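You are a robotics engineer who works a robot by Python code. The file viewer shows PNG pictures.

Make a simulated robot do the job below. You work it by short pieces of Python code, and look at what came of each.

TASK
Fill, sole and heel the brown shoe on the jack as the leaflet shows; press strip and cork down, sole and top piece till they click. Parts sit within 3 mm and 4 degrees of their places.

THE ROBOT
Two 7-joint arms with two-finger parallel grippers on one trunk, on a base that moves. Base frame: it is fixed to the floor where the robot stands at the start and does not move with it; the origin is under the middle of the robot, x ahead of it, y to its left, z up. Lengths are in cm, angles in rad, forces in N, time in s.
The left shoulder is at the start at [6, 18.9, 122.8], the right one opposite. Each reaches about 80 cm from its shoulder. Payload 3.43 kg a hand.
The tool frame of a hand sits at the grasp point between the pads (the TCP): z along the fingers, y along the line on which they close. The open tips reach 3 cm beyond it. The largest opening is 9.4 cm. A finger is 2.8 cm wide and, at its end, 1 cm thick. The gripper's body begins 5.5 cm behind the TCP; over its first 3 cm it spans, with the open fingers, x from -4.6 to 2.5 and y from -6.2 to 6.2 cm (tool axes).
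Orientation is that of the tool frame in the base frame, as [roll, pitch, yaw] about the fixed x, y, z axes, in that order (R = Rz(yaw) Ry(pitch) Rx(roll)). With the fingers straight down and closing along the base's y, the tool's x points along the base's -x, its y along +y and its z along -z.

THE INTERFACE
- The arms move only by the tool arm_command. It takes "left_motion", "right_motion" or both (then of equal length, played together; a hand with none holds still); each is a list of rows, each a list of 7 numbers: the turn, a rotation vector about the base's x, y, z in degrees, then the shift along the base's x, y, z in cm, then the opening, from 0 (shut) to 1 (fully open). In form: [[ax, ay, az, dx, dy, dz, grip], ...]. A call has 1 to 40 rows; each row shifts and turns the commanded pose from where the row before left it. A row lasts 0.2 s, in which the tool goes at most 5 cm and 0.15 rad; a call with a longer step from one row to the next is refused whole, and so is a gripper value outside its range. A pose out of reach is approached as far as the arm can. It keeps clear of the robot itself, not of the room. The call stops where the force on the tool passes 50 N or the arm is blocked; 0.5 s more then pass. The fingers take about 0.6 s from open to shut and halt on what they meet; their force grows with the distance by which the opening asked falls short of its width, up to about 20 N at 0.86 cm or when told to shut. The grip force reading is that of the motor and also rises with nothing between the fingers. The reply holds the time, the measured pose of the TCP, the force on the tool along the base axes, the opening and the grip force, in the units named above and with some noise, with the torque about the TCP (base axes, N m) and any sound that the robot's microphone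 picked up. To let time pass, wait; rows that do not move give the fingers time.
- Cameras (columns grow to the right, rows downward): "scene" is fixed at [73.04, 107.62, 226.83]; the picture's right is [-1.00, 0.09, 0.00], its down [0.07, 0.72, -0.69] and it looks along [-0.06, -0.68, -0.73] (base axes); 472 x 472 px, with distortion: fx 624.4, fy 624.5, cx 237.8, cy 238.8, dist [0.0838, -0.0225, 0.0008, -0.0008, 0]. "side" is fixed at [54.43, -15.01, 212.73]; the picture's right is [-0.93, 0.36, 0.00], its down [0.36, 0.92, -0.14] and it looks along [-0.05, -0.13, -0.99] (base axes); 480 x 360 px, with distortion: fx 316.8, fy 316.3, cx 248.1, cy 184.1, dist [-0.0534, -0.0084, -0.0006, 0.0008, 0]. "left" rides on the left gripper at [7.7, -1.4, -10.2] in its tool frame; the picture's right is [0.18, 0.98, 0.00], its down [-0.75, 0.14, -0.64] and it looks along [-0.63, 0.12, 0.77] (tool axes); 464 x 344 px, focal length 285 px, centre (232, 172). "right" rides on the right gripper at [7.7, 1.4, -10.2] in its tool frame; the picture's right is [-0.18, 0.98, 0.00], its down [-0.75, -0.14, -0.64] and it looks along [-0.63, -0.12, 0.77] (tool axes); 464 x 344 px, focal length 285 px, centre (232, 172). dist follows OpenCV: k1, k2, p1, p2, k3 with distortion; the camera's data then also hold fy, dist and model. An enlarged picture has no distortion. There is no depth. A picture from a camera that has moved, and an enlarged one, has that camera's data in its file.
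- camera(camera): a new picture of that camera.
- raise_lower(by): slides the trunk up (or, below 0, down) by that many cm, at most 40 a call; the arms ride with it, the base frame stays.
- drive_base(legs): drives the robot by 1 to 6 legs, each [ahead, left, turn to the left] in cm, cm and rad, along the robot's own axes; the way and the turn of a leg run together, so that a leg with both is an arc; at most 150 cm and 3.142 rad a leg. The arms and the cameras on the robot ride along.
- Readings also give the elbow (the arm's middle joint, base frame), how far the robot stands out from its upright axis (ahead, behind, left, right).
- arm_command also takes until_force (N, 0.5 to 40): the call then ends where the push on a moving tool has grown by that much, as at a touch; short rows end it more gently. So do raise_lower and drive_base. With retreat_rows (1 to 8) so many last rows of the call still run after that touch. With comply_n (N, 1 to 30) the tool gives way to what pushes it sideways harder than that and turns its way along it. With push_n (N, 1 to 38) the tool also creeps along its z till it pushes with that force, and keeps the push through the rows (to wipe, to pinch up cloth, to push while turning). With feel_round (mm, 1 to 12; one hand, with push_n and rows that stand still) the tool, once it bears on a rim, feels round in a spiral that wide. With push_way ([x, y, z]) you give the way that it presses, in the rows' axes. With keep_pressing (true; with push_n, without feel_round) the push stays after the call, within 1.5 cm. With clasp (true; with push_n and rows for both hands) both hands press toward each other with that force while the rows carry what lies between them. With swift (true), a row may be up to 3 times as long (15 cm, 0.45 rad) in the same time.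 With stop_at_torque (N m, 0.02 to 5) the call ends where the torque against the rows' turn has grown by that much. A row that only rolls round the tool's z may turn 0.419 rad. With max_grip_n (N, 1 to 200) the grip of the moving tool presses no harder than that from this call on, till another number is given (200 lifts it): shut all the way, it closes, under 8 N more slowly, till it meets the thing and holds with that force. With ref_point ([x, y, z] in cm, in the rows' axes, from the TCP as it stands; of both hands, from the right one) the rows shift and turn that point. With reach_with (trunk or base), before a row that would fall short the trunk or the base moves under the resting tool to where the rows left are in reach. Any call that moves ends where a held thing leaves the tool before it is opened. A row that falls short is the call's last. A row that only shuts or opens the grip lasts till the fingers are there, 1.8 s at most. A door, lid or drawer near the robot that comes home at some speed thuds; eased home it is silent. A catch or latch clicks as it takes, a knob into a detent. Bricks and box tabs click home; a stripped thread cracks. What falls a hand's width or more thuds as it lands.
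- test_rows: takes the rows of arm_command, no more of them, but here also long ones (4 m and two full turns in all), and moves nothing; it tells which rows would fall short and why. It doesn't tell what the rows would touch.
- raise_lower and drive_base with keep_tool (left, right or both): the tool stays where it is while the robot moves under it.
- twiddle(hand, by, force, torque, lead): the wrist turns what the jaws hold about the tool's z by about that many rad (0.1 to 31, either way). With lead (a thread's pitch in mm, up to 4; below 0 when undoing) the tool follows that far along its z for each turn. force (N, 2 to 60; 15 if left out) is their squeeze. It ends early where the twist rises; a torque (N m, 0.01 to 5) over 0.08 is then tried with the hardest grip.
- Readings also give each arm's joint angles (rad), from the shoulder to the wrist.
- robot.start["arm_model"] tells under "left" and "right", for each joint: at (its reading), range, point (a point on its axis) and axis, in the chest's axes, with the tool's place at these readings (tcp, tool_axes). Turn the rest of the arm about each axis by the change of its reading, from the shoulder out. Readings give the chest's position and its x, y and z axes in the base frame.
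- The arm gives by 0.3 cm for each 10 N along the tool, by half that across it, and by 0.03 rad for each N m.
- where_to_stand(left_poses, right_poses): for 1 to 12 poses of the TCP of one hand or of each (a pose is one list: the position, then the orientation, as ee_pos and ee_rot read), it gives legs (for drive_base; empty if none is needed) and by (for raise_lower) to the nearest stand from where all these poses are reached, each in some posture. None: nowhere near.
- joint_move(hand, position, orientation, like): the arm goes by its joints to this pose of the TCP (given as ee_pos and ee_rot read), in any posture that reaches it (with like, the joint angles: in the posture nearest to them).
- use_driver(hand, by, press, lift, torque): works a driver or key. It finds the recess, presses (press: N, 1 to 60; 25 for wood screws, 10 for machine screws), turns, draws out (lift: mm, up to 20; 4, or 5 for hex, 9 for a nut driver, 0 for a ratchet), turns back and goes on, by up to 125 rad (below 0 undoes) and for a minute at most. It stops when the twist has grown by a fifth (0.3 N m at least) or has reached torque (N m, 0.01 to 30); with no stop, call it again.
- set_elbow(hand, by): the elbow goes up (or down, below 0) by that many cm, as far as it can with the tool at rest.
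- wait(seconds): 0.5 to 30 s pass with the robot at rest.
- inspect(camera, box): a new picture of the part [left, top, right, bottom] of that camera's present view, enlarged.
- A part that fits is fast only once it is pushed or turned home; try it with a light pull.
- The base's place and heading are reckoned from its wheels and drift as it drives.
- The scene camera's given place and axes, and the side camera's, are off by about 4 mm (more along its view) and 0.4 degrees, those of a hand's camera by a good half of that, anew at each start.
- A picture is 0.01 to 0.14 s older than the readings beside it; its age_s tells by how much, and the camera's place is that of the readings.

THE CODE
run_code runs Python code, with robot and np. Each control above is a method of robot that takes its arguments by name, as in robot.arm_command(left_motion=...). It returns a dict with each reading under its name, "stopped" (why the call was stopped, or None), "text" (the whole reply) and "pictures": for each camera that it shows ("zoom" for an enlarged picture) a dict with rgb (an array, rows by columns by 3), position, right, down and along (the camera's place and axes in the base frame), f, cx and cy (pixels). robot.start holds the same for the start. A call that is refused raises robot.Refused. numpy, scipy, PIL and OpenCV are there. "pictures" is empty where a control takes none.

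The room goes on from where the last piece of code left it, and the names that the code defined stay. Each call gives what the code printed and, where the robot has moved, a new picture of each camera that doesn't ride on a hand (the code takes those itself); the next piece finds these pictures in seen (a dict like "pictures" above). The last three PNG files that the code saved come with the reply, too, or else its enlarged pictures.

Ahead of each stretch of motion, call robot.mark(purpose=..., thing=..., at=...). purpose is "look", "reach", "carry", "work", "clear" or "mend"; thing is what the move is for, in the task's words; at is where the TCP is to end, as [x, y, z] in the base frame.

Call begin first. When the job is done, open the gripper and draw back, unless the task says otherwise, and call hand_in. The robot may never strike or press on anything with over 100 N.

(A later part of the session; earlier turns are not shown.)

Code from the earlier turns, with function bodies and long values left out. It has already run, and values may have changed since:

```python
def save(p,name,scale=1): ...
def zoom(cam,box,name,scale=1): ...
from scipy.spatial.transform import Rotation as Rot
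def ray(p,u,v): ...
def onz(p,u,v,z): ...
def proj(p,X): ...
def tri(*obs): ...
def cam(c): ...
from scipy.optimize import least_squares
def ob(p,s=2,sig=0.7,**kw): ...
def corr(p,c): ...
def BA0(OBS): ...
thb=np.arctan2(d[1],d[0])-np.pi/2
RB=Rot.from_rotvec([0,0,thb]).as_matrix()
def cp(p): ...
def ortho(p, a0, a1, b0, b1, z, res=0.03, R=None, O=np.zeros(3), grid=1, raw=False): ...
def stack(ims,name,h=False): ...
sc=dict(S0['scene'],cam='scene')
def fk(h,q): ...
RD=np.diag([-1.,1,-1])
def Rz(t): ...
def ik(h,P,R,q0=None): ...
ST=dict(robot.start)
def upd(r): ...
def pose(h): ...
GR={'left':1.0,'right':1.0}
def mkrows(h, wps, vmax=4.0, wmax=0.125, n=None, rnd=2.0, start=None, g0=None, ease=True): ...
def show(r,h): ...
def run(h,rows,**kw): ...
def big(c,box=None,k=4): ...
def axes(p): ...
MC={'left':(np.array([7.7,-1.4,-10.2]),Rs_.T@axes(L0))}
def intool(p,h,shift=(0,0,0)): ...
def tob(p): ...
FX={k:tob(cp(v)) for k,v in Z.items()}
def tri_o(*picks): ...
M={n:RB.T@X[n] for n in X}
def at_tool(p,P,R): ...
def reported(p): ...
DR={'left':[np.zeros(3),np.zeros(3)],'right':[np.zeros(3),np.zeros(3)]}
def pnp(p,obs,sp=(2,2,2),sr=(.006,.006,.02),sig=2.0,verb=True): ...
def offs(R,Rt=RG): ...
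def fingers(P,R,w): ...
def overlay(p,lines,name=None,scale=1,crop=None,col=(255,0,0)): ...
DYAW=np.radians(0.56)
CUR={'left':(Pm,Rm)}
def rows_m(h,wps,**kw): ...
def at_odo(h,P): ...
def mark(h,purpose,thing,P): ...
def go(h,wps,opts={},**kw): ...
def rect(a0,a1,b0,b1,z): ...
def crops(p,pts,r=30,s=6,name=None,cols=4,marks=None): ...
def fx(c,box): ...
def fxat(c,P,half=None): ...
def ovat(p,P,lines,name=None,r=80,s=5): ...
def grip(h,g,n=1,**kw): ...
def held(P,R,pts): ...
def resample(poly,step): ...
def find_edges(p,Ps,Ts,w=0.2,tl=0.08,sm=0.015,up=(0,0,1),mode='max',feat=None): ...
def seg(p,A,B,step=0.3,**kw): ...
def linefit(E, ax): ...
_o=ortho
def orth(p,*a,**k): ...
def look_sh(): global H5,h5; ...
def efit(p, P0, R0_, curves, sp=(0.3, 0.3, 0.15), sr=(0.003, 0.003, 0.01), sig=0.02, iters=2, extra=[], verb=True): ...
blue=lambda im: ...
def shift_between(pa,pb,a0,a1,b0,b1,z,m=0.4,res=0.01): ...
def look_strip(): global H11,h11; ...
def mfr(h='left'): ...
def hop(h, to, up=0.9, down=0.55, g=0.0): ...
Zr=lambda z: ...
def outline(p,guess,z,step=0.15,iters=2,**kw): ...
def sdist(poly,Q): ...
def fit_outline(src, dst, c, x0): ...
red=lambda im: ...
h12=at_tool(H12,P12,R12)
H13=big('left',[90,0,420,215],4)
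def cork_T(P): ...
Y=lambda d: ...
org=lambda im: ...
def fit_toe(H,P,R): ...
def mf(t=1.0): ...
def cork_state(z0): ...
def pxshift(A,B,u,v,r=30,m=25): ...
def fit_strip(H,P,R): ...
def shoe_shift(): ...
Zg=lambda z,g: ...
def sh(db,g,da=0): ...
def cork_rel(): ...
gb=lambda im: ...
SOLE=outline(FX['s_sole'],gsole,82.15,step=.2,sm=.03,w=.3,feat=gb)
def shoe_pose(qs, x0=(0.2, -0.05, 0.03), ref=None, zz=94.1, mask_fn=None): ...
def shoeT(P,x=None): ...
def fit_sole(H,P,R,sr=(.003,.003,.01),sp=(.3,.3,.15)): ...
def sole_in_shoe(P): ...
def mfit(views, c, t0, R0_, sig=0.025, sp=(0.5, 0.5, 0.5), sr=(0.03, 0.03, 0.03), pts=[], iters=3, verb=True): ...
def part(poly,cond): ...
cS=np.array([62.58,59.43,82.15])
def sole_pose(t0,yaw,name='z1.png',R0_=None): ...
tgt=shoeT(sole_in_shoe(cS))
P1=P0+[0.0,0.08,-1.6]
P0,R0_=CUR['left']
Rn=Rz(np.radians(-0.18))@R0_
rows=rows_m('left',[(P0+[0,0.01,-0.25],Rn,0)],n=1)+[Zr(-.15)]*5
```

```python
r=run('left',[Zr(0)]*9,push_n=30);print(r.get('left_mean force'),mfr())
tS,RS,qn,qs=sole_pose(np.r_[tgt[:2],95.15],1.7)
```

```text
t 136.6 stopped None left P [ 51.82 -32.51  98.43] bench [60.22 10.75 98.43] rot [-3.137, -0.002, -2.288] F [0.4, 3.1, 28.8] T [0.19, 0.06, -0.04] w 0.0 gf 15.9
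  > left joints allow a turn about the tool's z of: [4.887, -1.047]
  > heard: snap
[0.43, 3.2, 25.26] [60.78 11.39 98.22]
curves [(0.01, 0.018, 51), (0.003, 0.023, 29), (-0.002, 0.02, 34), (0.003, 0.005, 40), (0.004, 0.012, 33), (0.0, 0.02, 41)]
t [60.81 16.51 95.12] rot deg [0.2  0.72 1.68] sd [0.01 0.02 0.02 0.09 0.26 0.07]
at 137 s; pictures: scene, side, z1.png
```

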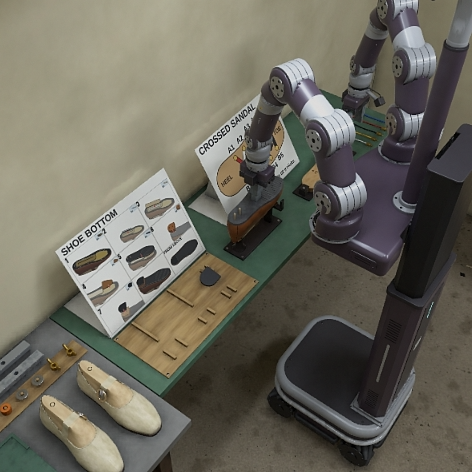

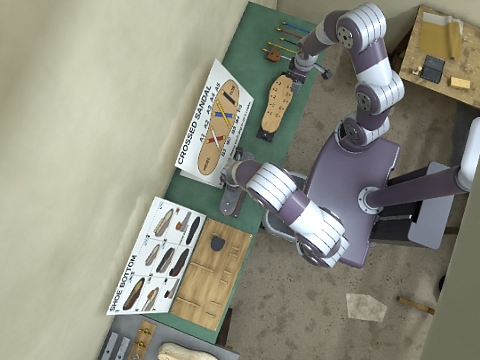

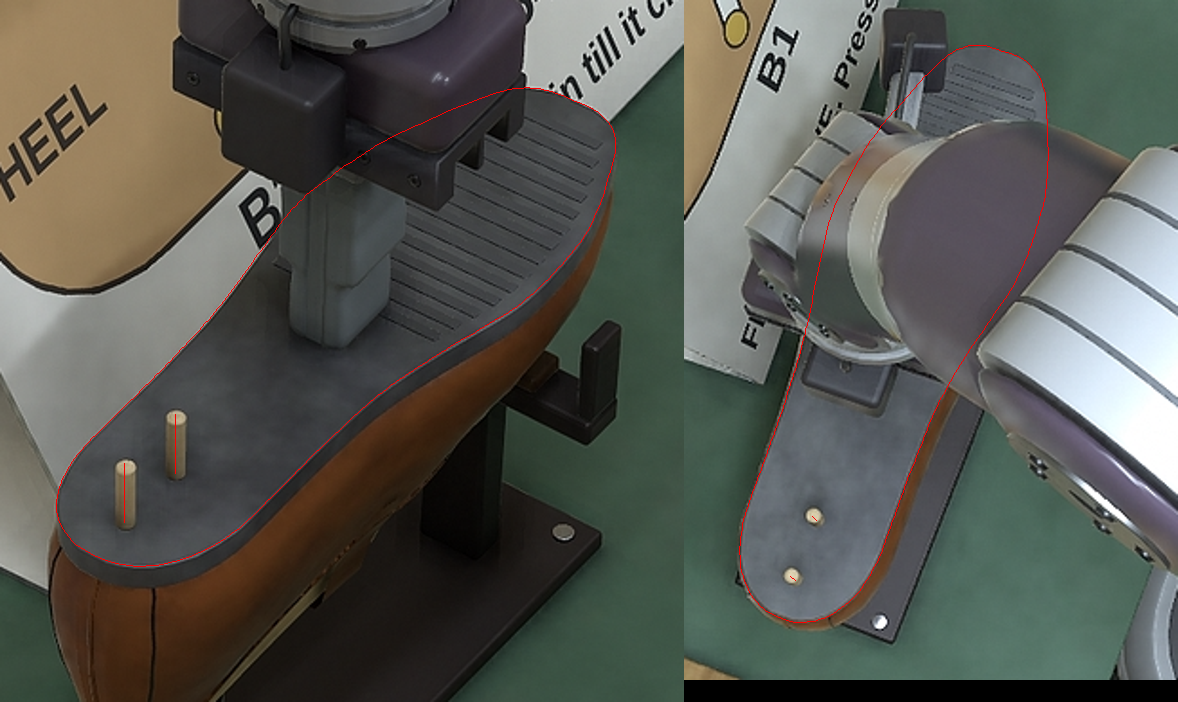

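```python
def dshape(W,L,n=24):
    # flat edge at y=0, round end toward +y
    r=W/2;t=np.linspace(0,np.pi,n);return np.array([(r,0,0)]+[(r*np.cos(a),L-r+r*np.sin(a),0) for a in t]+[(-r,0,0),(r,0,0)],float)
g=dshape(5.3,5.5)@Rz(np.radians(82)).T+[69.95,-50.55,81.62]
HB=outline(FX['s_heel'],g[:-1,:2],81.62,step=.12,sm=.025,w=.2)
a=overlay(FX['s_heel'],[HB,g],None,5,(120,160,225,265));b=overlay(FX['c_heel'],[HB,g],None,4.4,(135,185,255,295));stack([a,b],'z1.png',True)
TP0=dshape(5.3,5.5);tp_r=resample(TP0,.1)[0]
k=dict(sm=.02,w=.3,feat=lambda im:im[...,0]-im[...,2])
h13=at_tool(H13,np.array([52.28,34.88,84.18]),Y(-3.7))
flat=np.array([(-2.4,0,0),(2.4,0,0)]);sideP=np.array([(2.65,0.2,0),(2.65,2.8,0)]);rnd_=TP0[1:-2]
views=[(FX['c_p1'],flat,.2,k),(FX['c_p1'],sideP,.2,k),(FX['c_p1'],rnd_[:7],.2,k),(FX['s_p1'],rnd_[:18],.2,k),(h12,np.array([(-1,0,0),(2.5,0,0)]),.2,k),(h12,sideP,.2,k),(h12,rnd_[:6],.2,k),(FX['s_p1'],flat,.2,dict(sm=.02,w=.12,mode='up',feat=lambda im:im[...,2]*1.0))]
R0t=Rot.from_rotvec(np.radians([-8,-15,0])).as_matrix()
tT,RT=mfit(views[:-1],np.zeros(3),[60.05,33.63,82.03],R0t,sr=(.1,.1,.1),pts=[(FX['c_p1'],(-2.65,0,0),(218,129),.7),(FX['s_p1'],(-2.65,0,0),(243.5,109.5),.7)],iters=4)
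Wt=TP0@RT.T+tT;print(RT[:,2],Wt.min(0),Wt.max(0))
stack([overlay(FX['c_p1'],[Wt],None,3,(75,50,230,200)),overlay(FX['s_p1'],[Wt],None,4,(145,70,255,182)),overlay(h12,[Wt],None,.9,(900,220,1450,720))],'z2.png',True)
RH0=big('right',[90,60,420,230],4);save(RH0,'z3.png')
```

```text
curves [(0.009, 0.005, 24), (-0.005, 0.0, 13), (0.01, 0.005, 11), (-0.01, 0.015, 31), (-0.019, 0.005, 17), (0.001, 0.005, 13), (0.01, 0.01, 9)]
t [60.04 33.61 82.08] rot deg [ -9.72 -14.85   0.32] sd [0.02 0.02 0.04 0.95 0.71 0.4 ]
[-0.26  0.17  0.95] [57.47 33.54 80.79] [62.64 39.03 82.75]
at 137 s; pictures: z1.png, z2.png, z3.png
```

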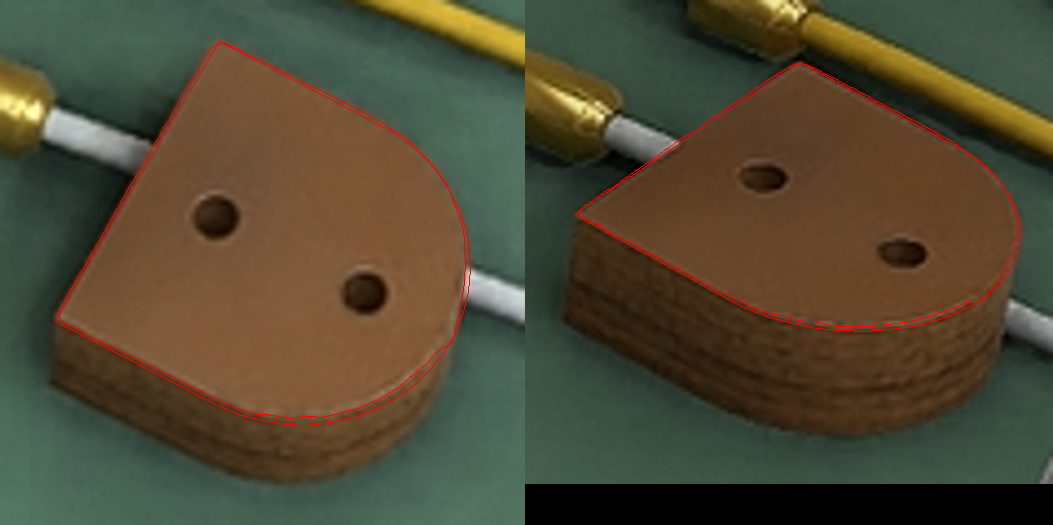

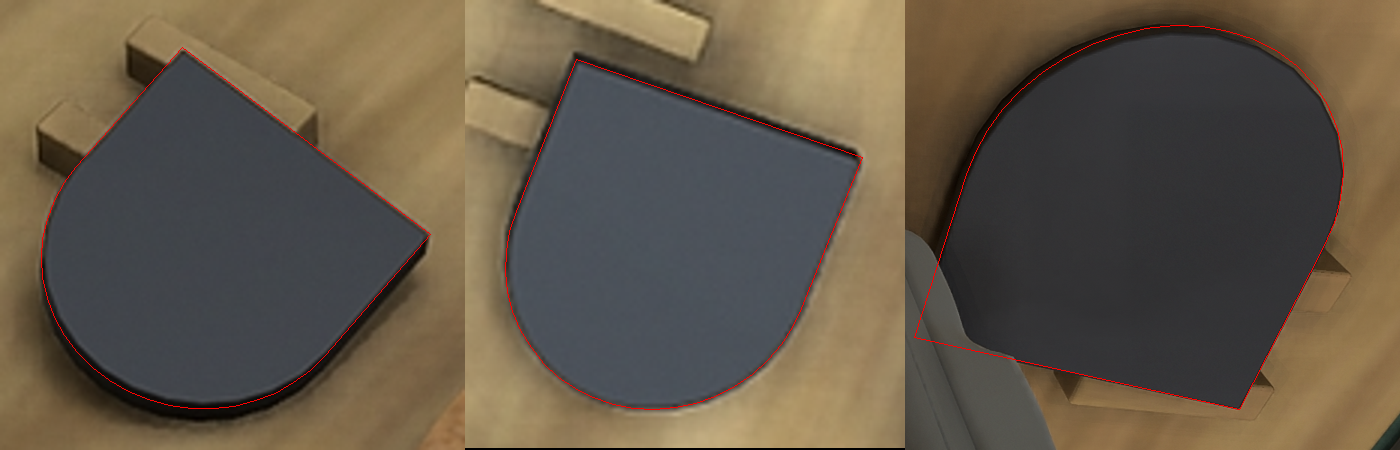

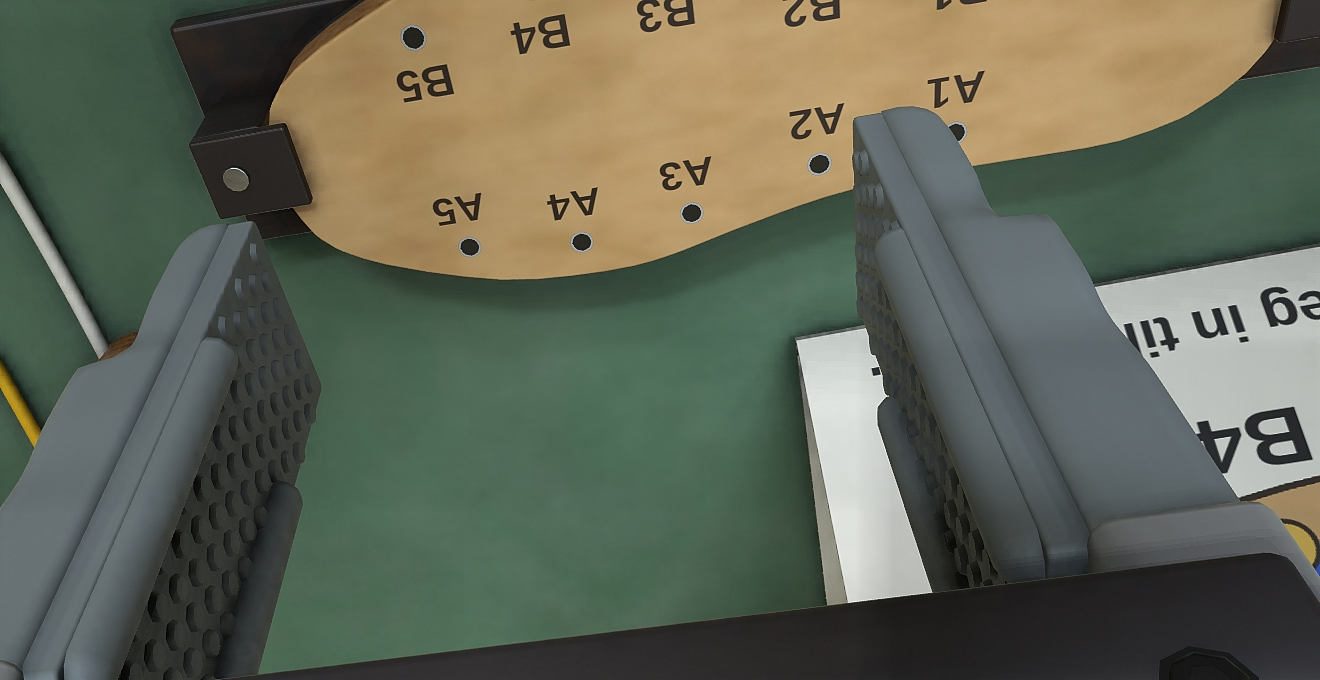

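```python
w=7.5;obsR=[((1.38,-(w/2+.065),3.03),(255,223)),((-1.38,-(w/2+.09),3.0),(321,388)),((1.38,w/2+.065,3.03),(854,118))]
def f(x):
    q=dict(RH0);q['position']=x;q['right'],q['down'],q['along']=MC['right'][1].T
    return (proj(q,np.array([o[0] for o in obsR]))-np.array([o[1] for o in obsR])).ravel()
s=least_squares(f,[7.7,1.4,-10.2]);print(s.x,s.fun);MC['right']=(s.x,MC['right'][1])
print('right by readings',mfr('right'),offs(RB.T@pose('right')[1],RD))
# does the waiting left arm hide the heel from the scene camera?
ch=RB.T@np.array(ST['chest position']);hd_=ST['robot x, y, heading'][2]-thb
def arm_pts(h,P,R):
    Pc=Rz(-hd_)@(np.array(P)-[.3,.63,-.2]-ch);q,e=ik(h,Pc,Rz(-hd_)@R,np.array(ST[h+'_joint angles']));p,r,pts=fk(h,q)
    return np.array([Rz(hd_)@x+ch for x in pts[1:]+[p]]),e,q
o=tob(cp(sc))['position']
def clear(pts,T):
    S=resample(pts,1)[0];d=(o-T)/np.linalg.norm(o-T);v=S-T;return np.linalg.norm(v-np.outer(v@d,d),axis=1).min()
for P in[(53,46,95),(56,46,93),(58,48,92),(55,50,95),(58,44,92)]:
    pts,e,q=arm_pts('left',P,Y(180));print(P,round(e,2),[round(clear(pts,np.array(T)),1) for T in[(60.8,21,97),(60.8,21,101),(60.8,24,95)]])
```

```text
[  7.71   1.51 -10.12] [ 0.22 -1.69  0.73  2.67 -0.82 -0.66]
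right by readings [ 53.06 -32.81 102.41] [-0.15  0.   -0.38]
(53, 46, 95) 0.0 [np.float64(6.2), np.float64(5.3), np.float64(5.7)]
(56, 46, 93) 0.0 [np.float64(8.1), np.float64(7.2), np.float64(7.7)]
(58, 48, 92) 0.0 [np.float64(9.6), np.float64(8.6), np.float64(9.4)]
(55, 50, 95) 0.0 [np.float64(8.2), np.float64(7.2), np.float64(8.1)]
(58, 44, 92) 0.0 [np.float64(9.0), np.float64(8.1), np.float64(8.6)]
at 137 s; pictures: none, as the robot has not moved
```

```python
DR['right']=[np.array([1.1,.62,-.21]),np.array([0,0,DYAW])]
CUR['right']=(mfr('right'),Rz(np.radians(0.18))@RD)
RHB=Rz(np.radians(-8))@RD
gH=np.array([69.95,-50.55,81.62])+RHB[:,0]*1.75
print(gH)
CUR['left']=(np.array([60.83,11.35,97.3]),Y(181.6))
RTP=RT@Y(180)
wl=[((60.83,11.35,100.5),Y(181.6),0),((56.5,19,102.5),Y(181),0.2),((55.5,32,101),Y(180),0.5),((57.5,44,92),RTP,0.68)]
wr=[((63,-46,96),RHB,0.72),((gH[0],gH[1],90),RHB,0.68),((gH[0],gH[1],86.0),RHB,0.68)]
rl=rows_m('left',wl,vmax=3.6);rr=rows_m('right',wr,n=len(rl))
print(len(rl),robot.test_rows(left_motion=rl,right_motion=rr)['text'])
mark('right','reach','heel block',(gH[0],gH[1],83.3))
r=upd(robot.arm_command(left_motion=rl,right_motion=rr));GR['left']=.68;GR['right']=.68;show(r,'left');show(r,'right')
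CUR['left']=(np.array(wl[-1][0],float),RTP);CUR['right']=(np.array(wr[-1][0]),RHB);print(mfr('left'),mfr('right'))
RH1=big('right',[70,0,400,215],4)
overlay(at_tool(RH1,*CUR['right']),[HB]+fingers(*CUR['right'],ST['right_grip_width']),'z1.png');
tS,RS,qn,qs=sole_pose(np.r_[tgt[:2],95.15],1.7,'z2.png')
```

```text
[ 68.22 -50.31  81.62]
14 every row is in reach
t 140.2 stopped None left P [71.69 -6.3  91.99] bench [57.32 43.51 91.99] rot [-2.877, -0.168, -2.33] F [-0.6, -0.5, 0.3] T [-0.03, -0.02, 0.0] w 6.4 gf 0.1
  > left joints allow a turn about the tool's z of: [3.142, -3.665]
  > right joints allow a turn about the tool's z of: [3.491, -2.443]
t 140.2 stopped None right P [ 15.36 -82.8   86.18] bench [ 67.02 -50.99  86.18] rot [-3.138, -0.003, 2.252] F [-0.2, -0.9, -1.1] T [-0.01, -0.01, -0.01] w 6.38 gf 0.1
  > left joints allow a turn about the tool's z of: [3.142, -3.665]
  > right joints allow a turn about the tool's z of: [3.491, -2.443]
[57.42 44.14 91.78] [ 68.45 -50.31  85.97]
curves [(0.044, 0.009, 51), (0.024, 0.009, 29), (-0.006, 0.02, 34), (-0.007, 0.006, 40), (-0.001, 0.01, 33), (0.01, 0.021, 41)]
t [60.85 16.42 95.04] rot deg [0.22 0.86 1.65] sd [0.02 0.02 0.02 0.09 0.27 0.07]
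at 140 s; pictures: scene, side, z1.png, z2.png
```

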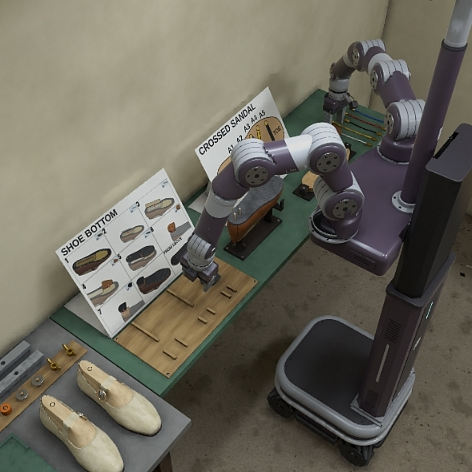

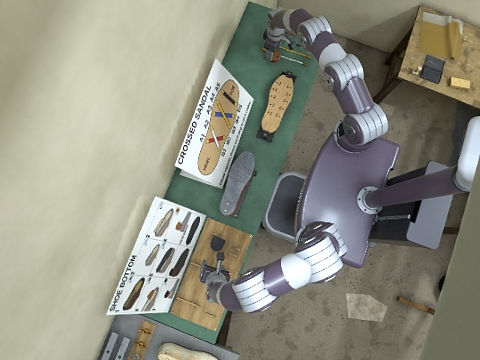

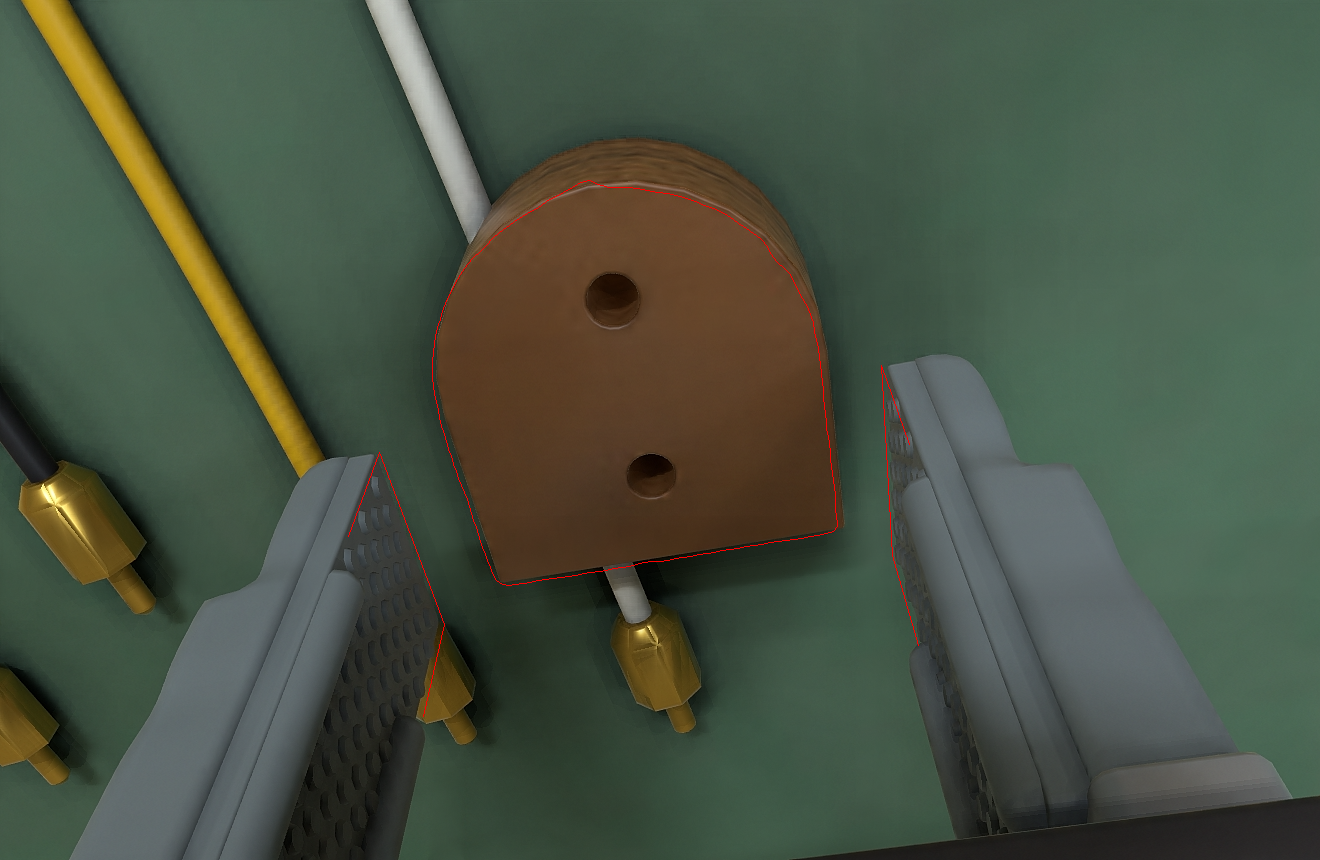

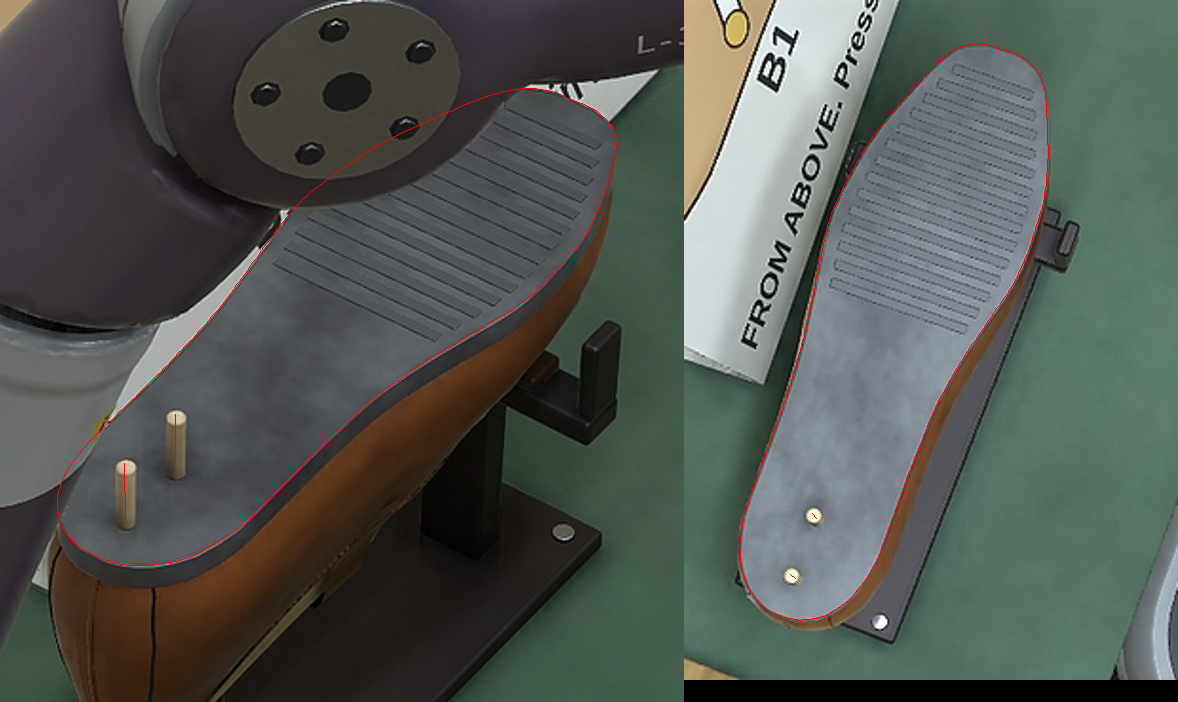

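```python
def circle(c,r,n=32):
    t=np.linspace(0,2*np.pi,n+1);return np.array(c)+r*np.stack([np.cos(t),np.sin(t),0*t],1)
def fit_circle(p,c,r,w=.08,step=.06,**kw):
    c=np.array(c,float)
    for it in range(3):
        Ps,Ts=resample(circle(c,r),step);E,S=find_edges(p,Ps,Ts,w=w if it==0 else min(w,.06),tl=.02,**kw)
        s=least_squares(lambda x:np.hypot(E[:,0]-x[0],E[:,1]-x[1])-x[2],[c[0],c[1],r],loss='cauchy',f_scale=.01);c[:2]=s.x[:2];r=s.x[2]
    return c,round(r,3),round(float(np.median(np.abs(s.fun))),3)
for n in('h1','h2','hc1','hc2'): M[n][2]=81.62
PR,RR=pnp(RH1,[('h1',(651,476)),('h2',(612.5,300)),('hc2',(502,582)),('hc1',(844,527))],sr=(.003,.003,.02),sig=3)
rh1=at_tool(RH1,PR,RR)
c1=fit_circle(rh1,onz(rh1,651,476,81.62),.35,sm=.01);c2=fit_circle(rh1,onz(rh1,612.5,300,81.62),.35,sm=.01);print(c1,c2,np.linalg.norm(c1[0]-c2[0]))
ax=(c2[0]-c1[0])/np.linalg.norm(c2[0]-c1[0]);print('axis yaw',np.degrees(np.arctan2(-ax[1],-ax[0])),'hand',offs(RR,RD))
RBk=Rz(np.arctan2(ax[1],ax[0])-np.pi/2)   # block frame: y toward the round end, origin at hole 1
Iq=_o(rh1,-3.2,3.2,-2,4.8,0,0.01,R=RBk,O=c1[0]);Iq.save('z1.png')
# pegs
q1=fxat('side',(60.7,21,97));q2=fxat('scene',(60.7,21,97))
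PG=[]
for n in('peg1','peg2'):
    g_=(M[n]-cS)@RS.T+tS
    a=fit_circle(q1,g_,.28,w=.12,sm=.02,mode='max');PG.append(a[0]);print(n,g_,a)
stack([ovat(q1,(60.7,21.2,97.5),[circle(p,.3) for p in PG],r=36,s=8),ovat(q2,(60.7,21.2,96.7),[circle(p,.3) for p in PG],r=45,s=6.4)],'z2.png',True)
```

```text
res px [-5.2  4.2  0.4  1.4  0.6 -4.1  4.2 -1.9]
tcp model [ 68.32 -50.4   85.98] minus reported [ 1.28  0.49 -0.19] rot diff deg [0.02 0.02 1.05] sd [0.07 0.03 0.14 0.17 0.17 0.48]
(array([ 68.63, -50.44,  81.62]), np.float64(0.353), 0.005) (array([ 66.05, -50.11,  81.62]), np.float64(0.354), 0.005) 2.6013553703002463
axis yaw -7.270088697937706 hand [-0.25  0.2  -7.67]
peg1 [60.82 19.86 97.47] (array([60.74, 19.92, 97.47]), np.float64(0.287), 0.005)
peg2 [60.75 22.49 97.49] (array([60.68, 22.52, 97.49]), np.float64(0.287), 0.005)
at 140 s; pictures: z1.png, z2.png
```

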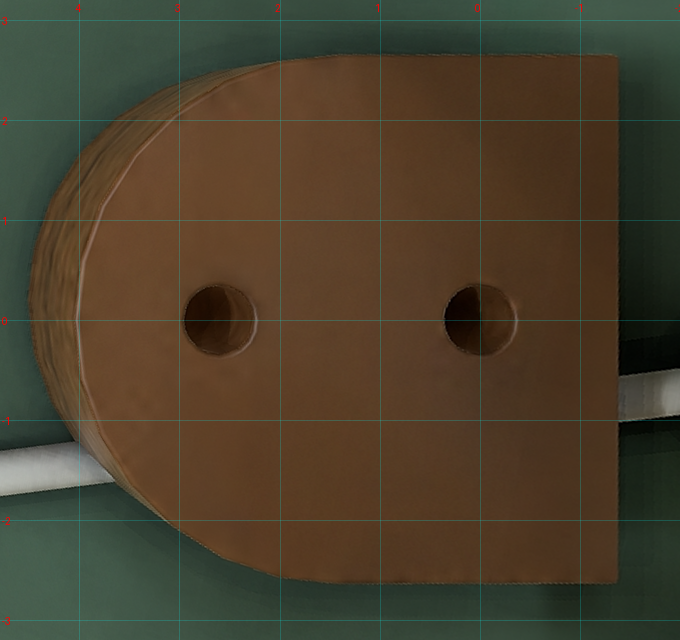

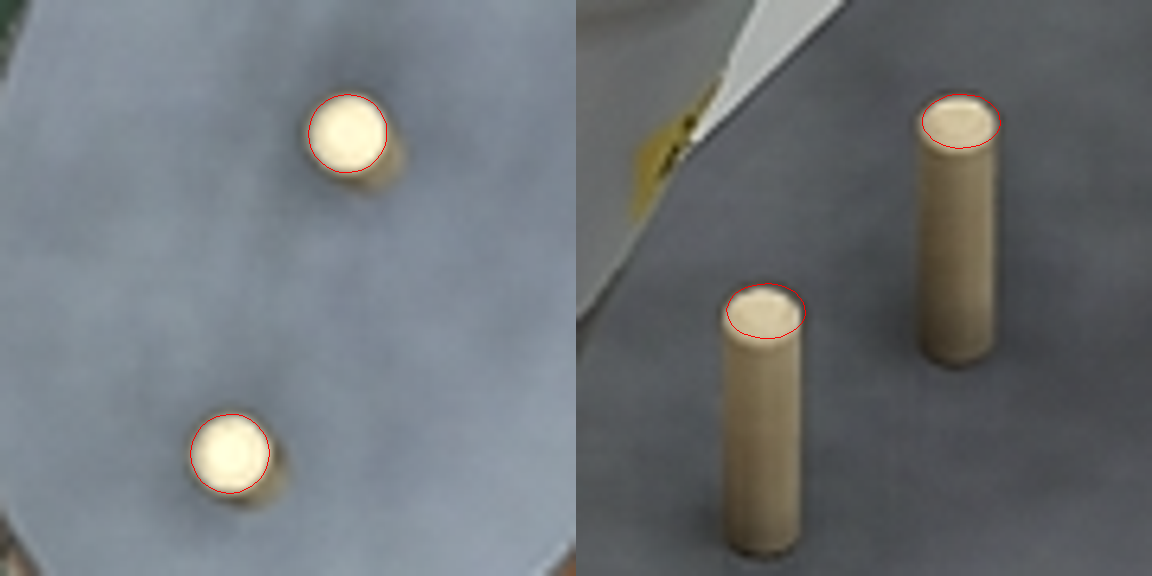

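```python
ya=np.degrees(np.arctan2(-ax[1],-ax[0]));RHB2=Rz(np.radians(ya))@RD
Pg=c1[0]+ax*0.3+[0,0,1.7]
CUR['right']=(PR,Rz(np.radians(offs(RR,RD)[2]))@RD)
go('right',[(Pg,Rz(np.radians(ya-0.2))@RD,0.66)],n=4)
grip('right',0.0,max_grip_n=16)
CUR['right']=(Pg,RHB2)
RH2=big('right',[70,0,400,215],4)
HBK=dshape(5.27,5.41)+[0,-1.38,0]
def holes_in_tool(H,zt=1.7):
    q=at_tool(H,np.zeros(3),RD);out=[]
    for x in(0.3,-2.3):
        out.append(fit_circle(q,(x,0,-zt),.35,w=.2,sm=.01))
    return out,q
hh,q=holes_in_tool(RH2);print(hh,np.linalg.norm(hh[0][0]-hh[1][0]))
overlay(q,[circle(h[0],h[1]) for h in hh]+fingers(np.zeros(3),RD,ST['right_grip_width']),'z1.png');
```

```text
t 141.6 stopped None right P [ 15.48 -82.79  83.53] bench [ 67.1  -50.9   83.53] rot [-3.136, -0.006, 2.26] F [0.2, 1.0, 0.4] T [0.01, 0.02, 0.01] w 6.19 gf 0.0
  > right joints allow a turn about the tool's z of: [3.491, -2.443]
  model by readings [ 68.4  -50.31  83.33] aim [ 68.33 -50.4   83.32]
t 142.6 stopped None right P [ 15.27 -82.8   83.49] bench [ 66.95 -51.05  83.49] rot [3.14, -0.004, 2.263] F [0.1, 0.8, 0.6] T [-0.02, -0.02, -0.03] w 5.26 gf 15.6
  > right joints allow a turn about the tool's z of: [3.491, -2.443]
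[(array([ 0.29, -0.02, -1.7 ]), np.float64(0.351), 0.006), (array([-2.3 , -0.02, -1.7 ]), np.float64(0.353), 0.006)] 2.592084635321097
at 143 s; pictures: scene, side, z1.png
```

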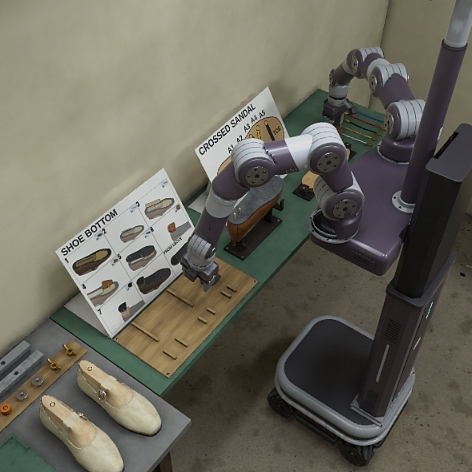

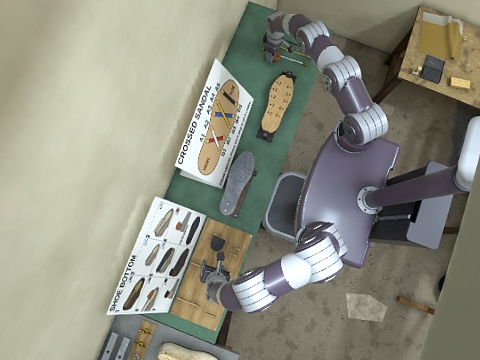

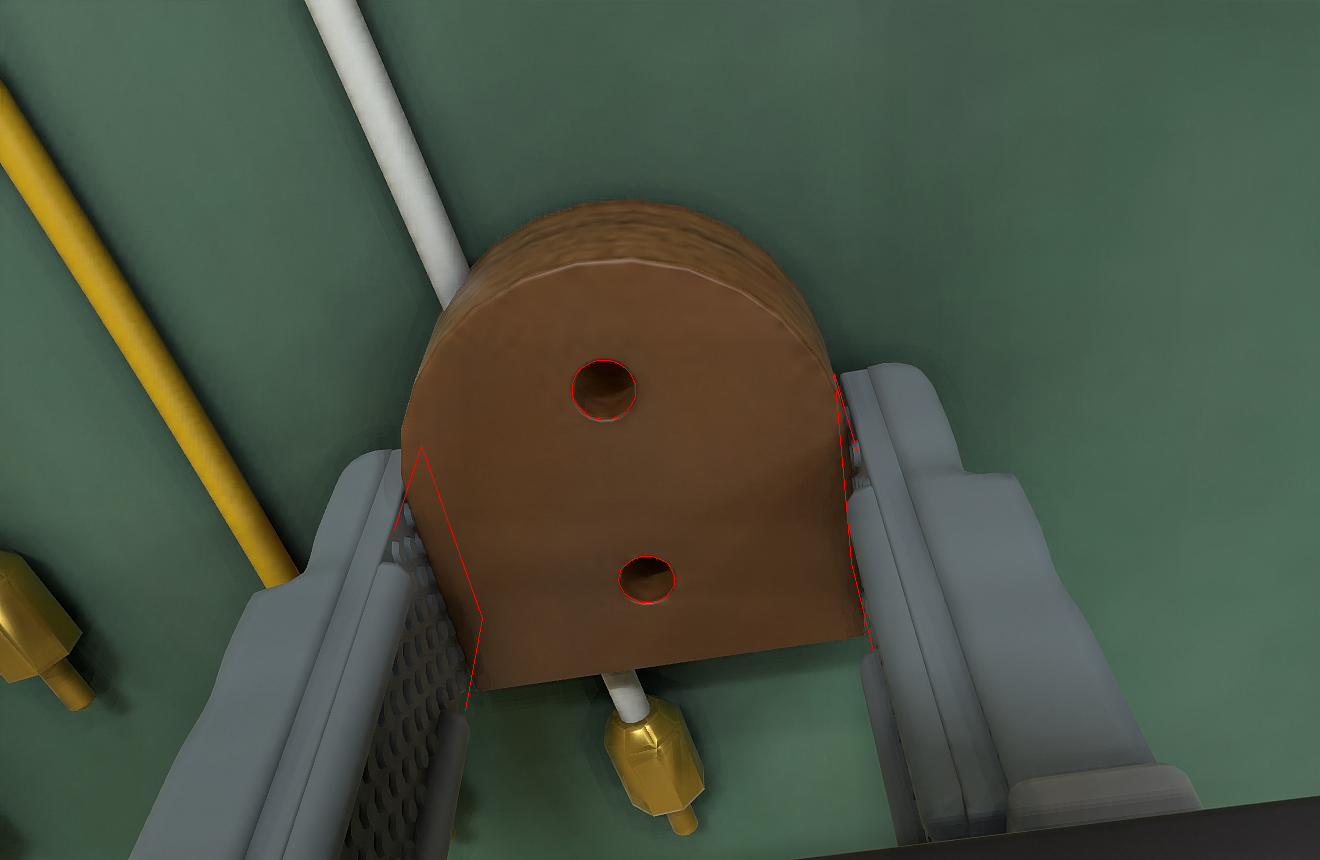

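```python
PT=np.array([60.765,20.23,98.8]);yP=1.5
mark('right','carry','heel block onto the pegs of the sole',PT)
go('right',[(Pg+[0,0,5],RHB2,0)],vmax=1.8)
p=cam('right');save(p,'z1.png',2)
```

```text
t 144.6 stopped None right P [ 15.21 -82.79  88.72] bench [ 66.9  -51.09  88.72] rot [3.141, -0.002, 2.26] F [-0.2, 0.6, -0.2] T [-0.01, 0.01, 0.04] w 5.26 gf 15.8
  > right joints allow a turn about the tool's z of: [3.491, -2.443]
  model by readings [ 68.28 -50.44  88.55] aim [ 68.33 -50.4   88.32]
at 145 s; pictures: scene, side, z1.png
```

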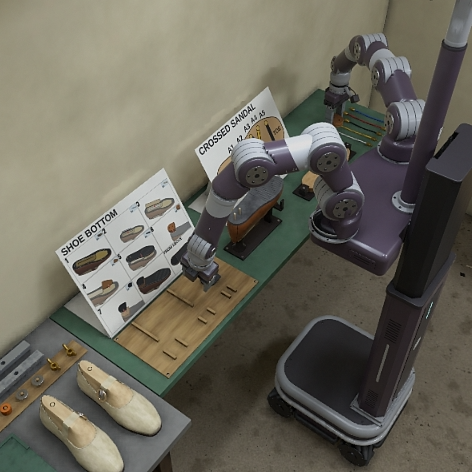

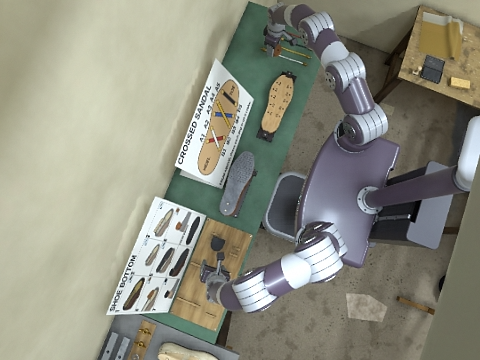

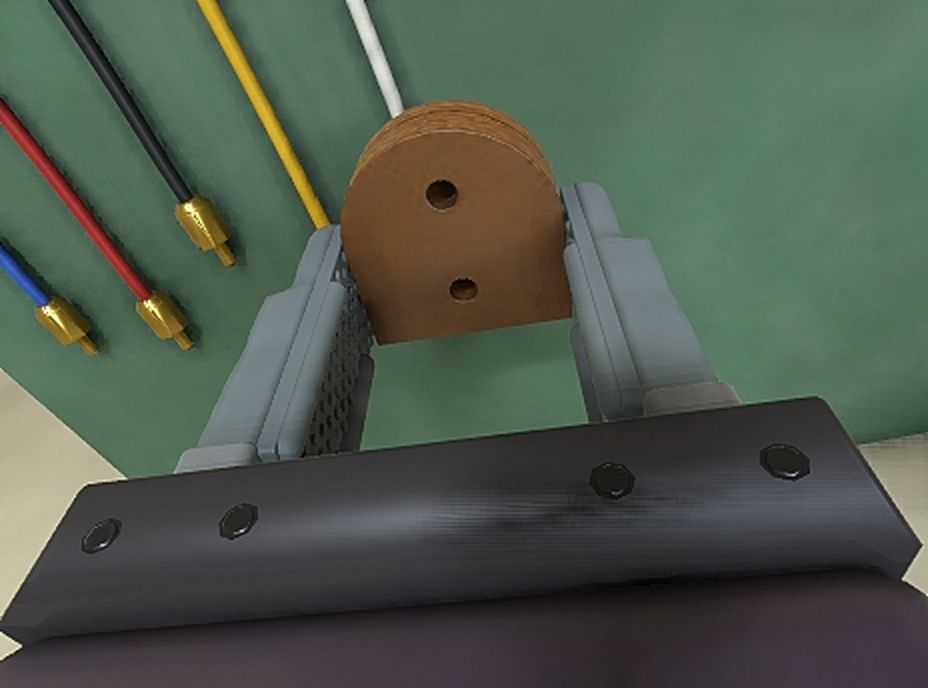

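```python
YR=lambda d:Rz(np.radians(d))@RD
CUR['right']=(Pg+[0,0,5.1],RHB2)
wps=[((63,-42,101),YR(-18),0),((58.5,-15,104),YR(-50),0),((59.8,10,104),YR(-83),0),((PT[0],PT[1],103.8),YR(-90+yP),0),((PT[0],PT[1],102.2),YR(-90+yP),0)]
rows=rows_m('right',wps,vmax=3.8);print(len(rows),robot.test_rows(right_motion=rows)['text'])
go('right',wps,vmax=3.8);print(mfr('right'))
RH3=big('right',[70,0,400,230],4);hh3,_=holes_in_tool(RH3);print(hh3)
SOW=(SOLE-cS)@RS.T+tS
HT=[np.array([-hh[i][0][0],hh[i][0][1],1.72]) for i in(0,1)]
overlay(at_tool(RH3,*CUR['right']),[SOW]+[circle(p,.3) for p in PG],'z1.png');
q2=fxat('scene',(60.7,21,98.5));q1=fxat('side',(60.7,21,99))
def blk(P,R): 
    c=P+R@HT[0];y=R@(HT[1]-HT[0]);y/=np.linalg.norm(y);zz=-R[:,2];B=np.stack([np.cross(y,zz),y,zz],1)
    return [HBK@B.T+c,(HBK-[0,0,2])@B.T+c]+[circle(P+R@h,.35) for h in HT]
stack([ovat(q2,(60.7,21,98.5),blk(*CUR['right']),r=100,s=3.5),ovat(q1,(60.7,21,99),blk(*CUR['right']),r=100,s=3.5)],'z2.png',True)
```

```text
24 every row is in reach
t 149.8 stopped None right P [ 58.03 -26.04 102.34] bench [ 60.47  19.72 102.34] rot [-3.137, 0.001, 0.841] F [1.0, -0.1, -0.4] T [0.01, 0.03, 0.0] w 5.26 gf 16.1
  > right joints allow a turn about the tool's z of: [0.524, -5.411]
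  model by readings [ 60.97  20.31 102.04] aim [ 60.77  20.23 102.2 ]
[ 60.91  20.36 102.13]
[(array([ 0.31, -0.03, -1.7 ]), np.float64(0.357), 0.004), (array([-2.28, -0.02, -1.7 ]), np.float64(0.358), 0.003)]
at 150 s; pictures: scene, side, z1.png, z2.png
```

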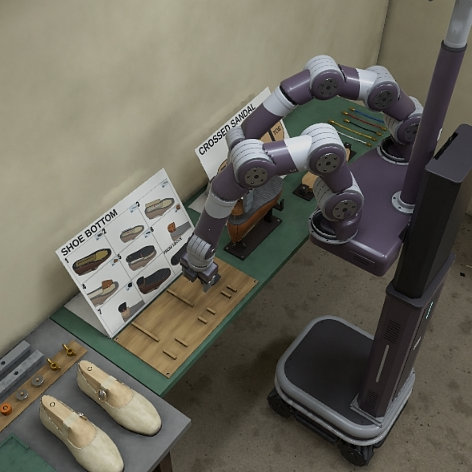

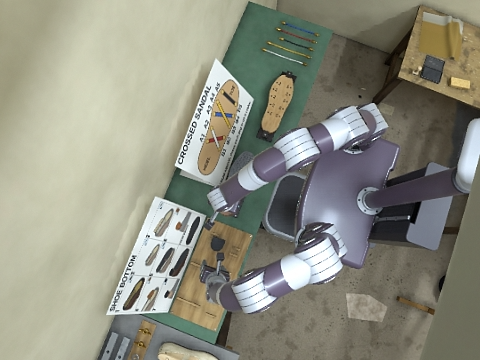

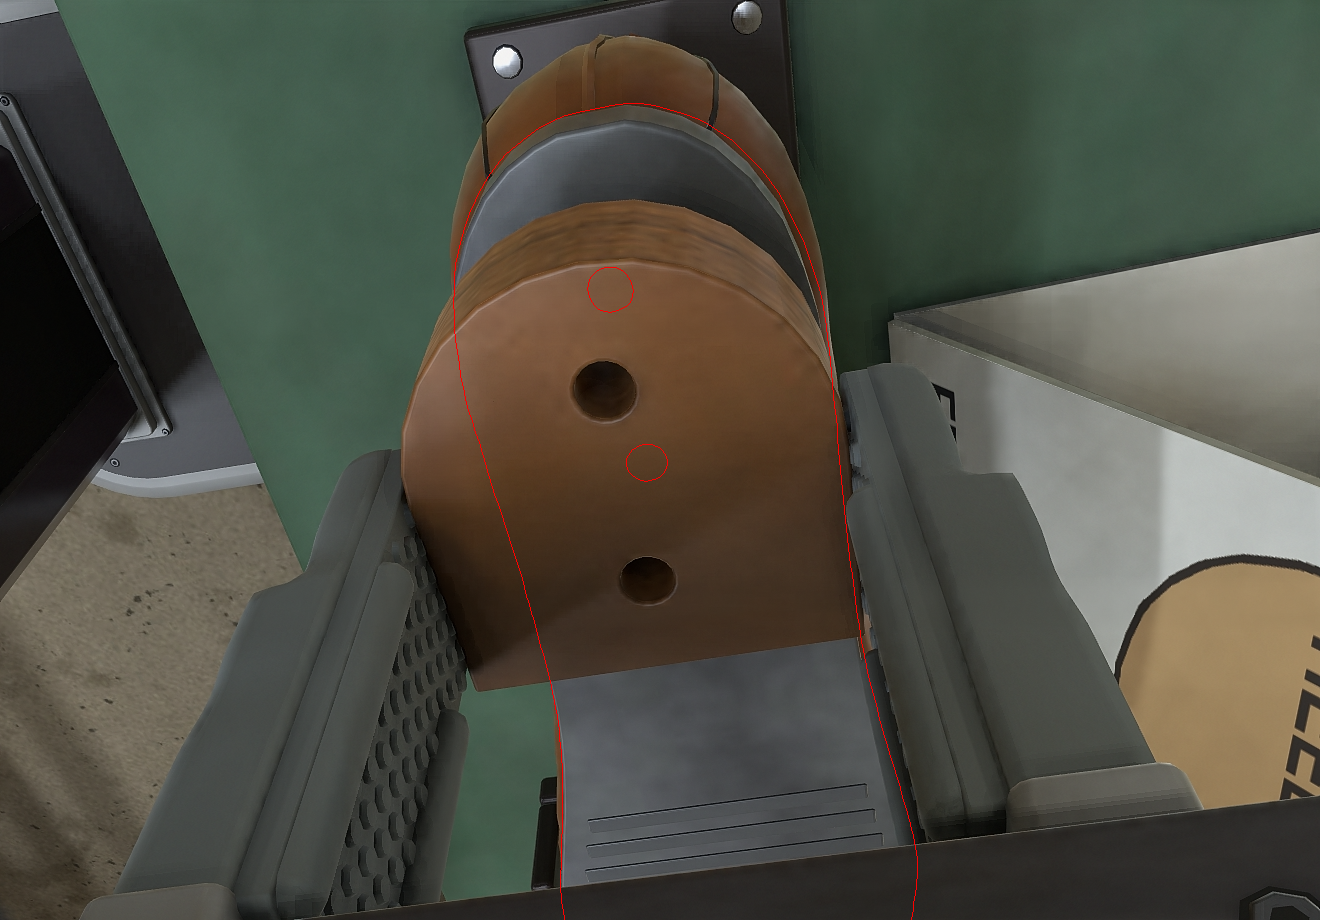

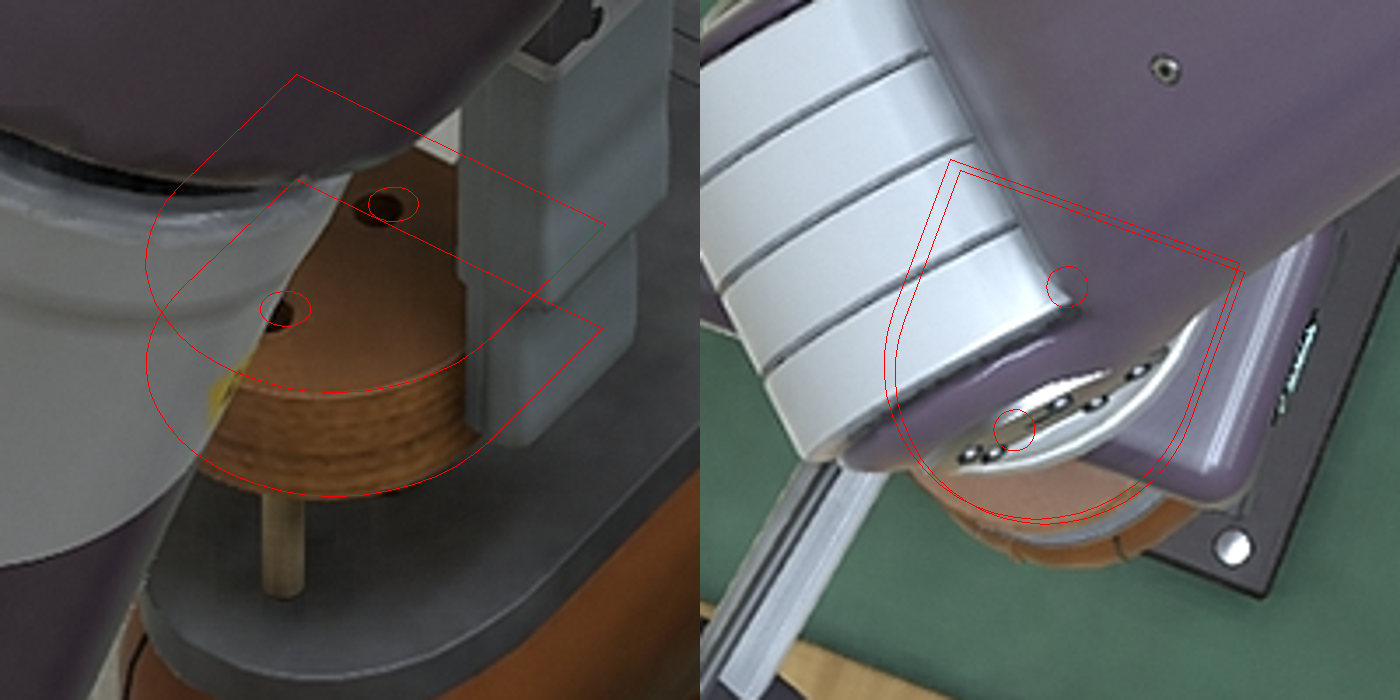

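```python
zS=95.08
PG2=[fit_circle(qs,p,.29,w=.1,sm=.02)[0] for p in PG];print(PG2)
gry=lambda im:im[...,2]-0.5*im[...,0]
SOW2=outline(qs,SOW[:-1:2,:2],zS,step=.15,sm=.025,w=.15,feat=gry)
sw=resample(SOW2,.1)[0]
hl=part(sw,lambda p:p[:,1]>22.3);wA=part(sw,lambda p:(p[:,1]>9.5)&(p[:,1]<13.5)&(p[:,0]<60));wB=part(sw,lambda p:(p[:,1]>11)&(p[:,1]<13.5)&(p[:,0]>61))
print('heel end',sw[:,1].max(),'width at pegs',[(sw[np.abs(sw[:,1]-b)<.1,0].min().round(2),sw[np.abs(sw[:,1]-b)<.1,0].max().round(2)) for b in(19.9,21,22.5)])
M['jHL']=np.array([64.0,22.56,80.5]);print(onz(FX['c_shoe'],139/2,895/2,80.5));M['jHL']=onz(FX['c_shoe'],139/2,895/2,80.5)
crops(RH3,[(508,62),(747,17),(592,826),(866,790),(625,122),(520,165),(750,168),(562,740)],25,6,'z1.png');
tr={n:(M[n]-cS)@Rz(np.radians(1.65)).T+[60.80,16.49,zS] for n in('t1HR','t1HL','t1TR','t1TL')}
P3,R3=efit(RH3,CUR['right'][0]+[.1,.2,0],CUR['right'][1],[(hl,.15,dict(sm=.012,w=.12,feat=gry)),(wA,.2,dict(sm=.012,w=.12,feat=gry))],sig=.025,sr=(.006,.006,.015),extra=[(M['jHR'],(508,62)),(M['jHL'],(747,17)),(tr['t1HR'],(590,820)),(tr['t1HL'],(866,784))])
print(offs(R3,YR(-90+yP)));HT=[np.array([-hh3[i][0][0],hh3[i][0][1],1.72]) for i in(0,1)]
print('holes',[P3+R3@h for h in HT])
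overlay(at_tool(RH3,P3,R3),[SOW2,circle(M['jHR'],.4),circle(M['jHL'],.4),[tr[n] for n in('t1HR','t1HL','t1TL','t1TR','t1HR')]],'z2.png',1,(380,0,960,920));
ovat(q2,(60.7,21,98.5),blk(P3,R3)+[[p,p-[0,0,2.4]] for p in PG],'z3.png',r=80,s=5);
```

```text
[array([60.75, 19.91, 97.47]), array([60.69, 22.53, 97.49])]
heel end 24.145076027475547 width at pegs [(np.float64(57.83), np.float64(63.69)), (np.float64(57.87), np.float64(63.59)), (np.float64(58.24), np.float64(63.17))]
[63.68 22.58 80.5 ]
curves (median, mad, n): [(0.03, 0.028, 44), (0.001, 0.003, 20)]
tool [ 60.82  20.44 102.2 ] shift [-0.05  0.01 -0.  ] turn deg [ 0.03 -0.01 -0.21] | minus reported [ 0.34  0.78 -0.16] [ 0.06 -0.1   0.72] sd [0.04 0.03 0.05 0.13 0.16 0.16]
[ 0.03 -0.01 -0.21]
holes [array([ 60.8 ,  20.13, 100.48]), array([ 60.74,  22.72, 100.48])]
at 150 s; pictures: z1.png, z2.png, z3.png
```

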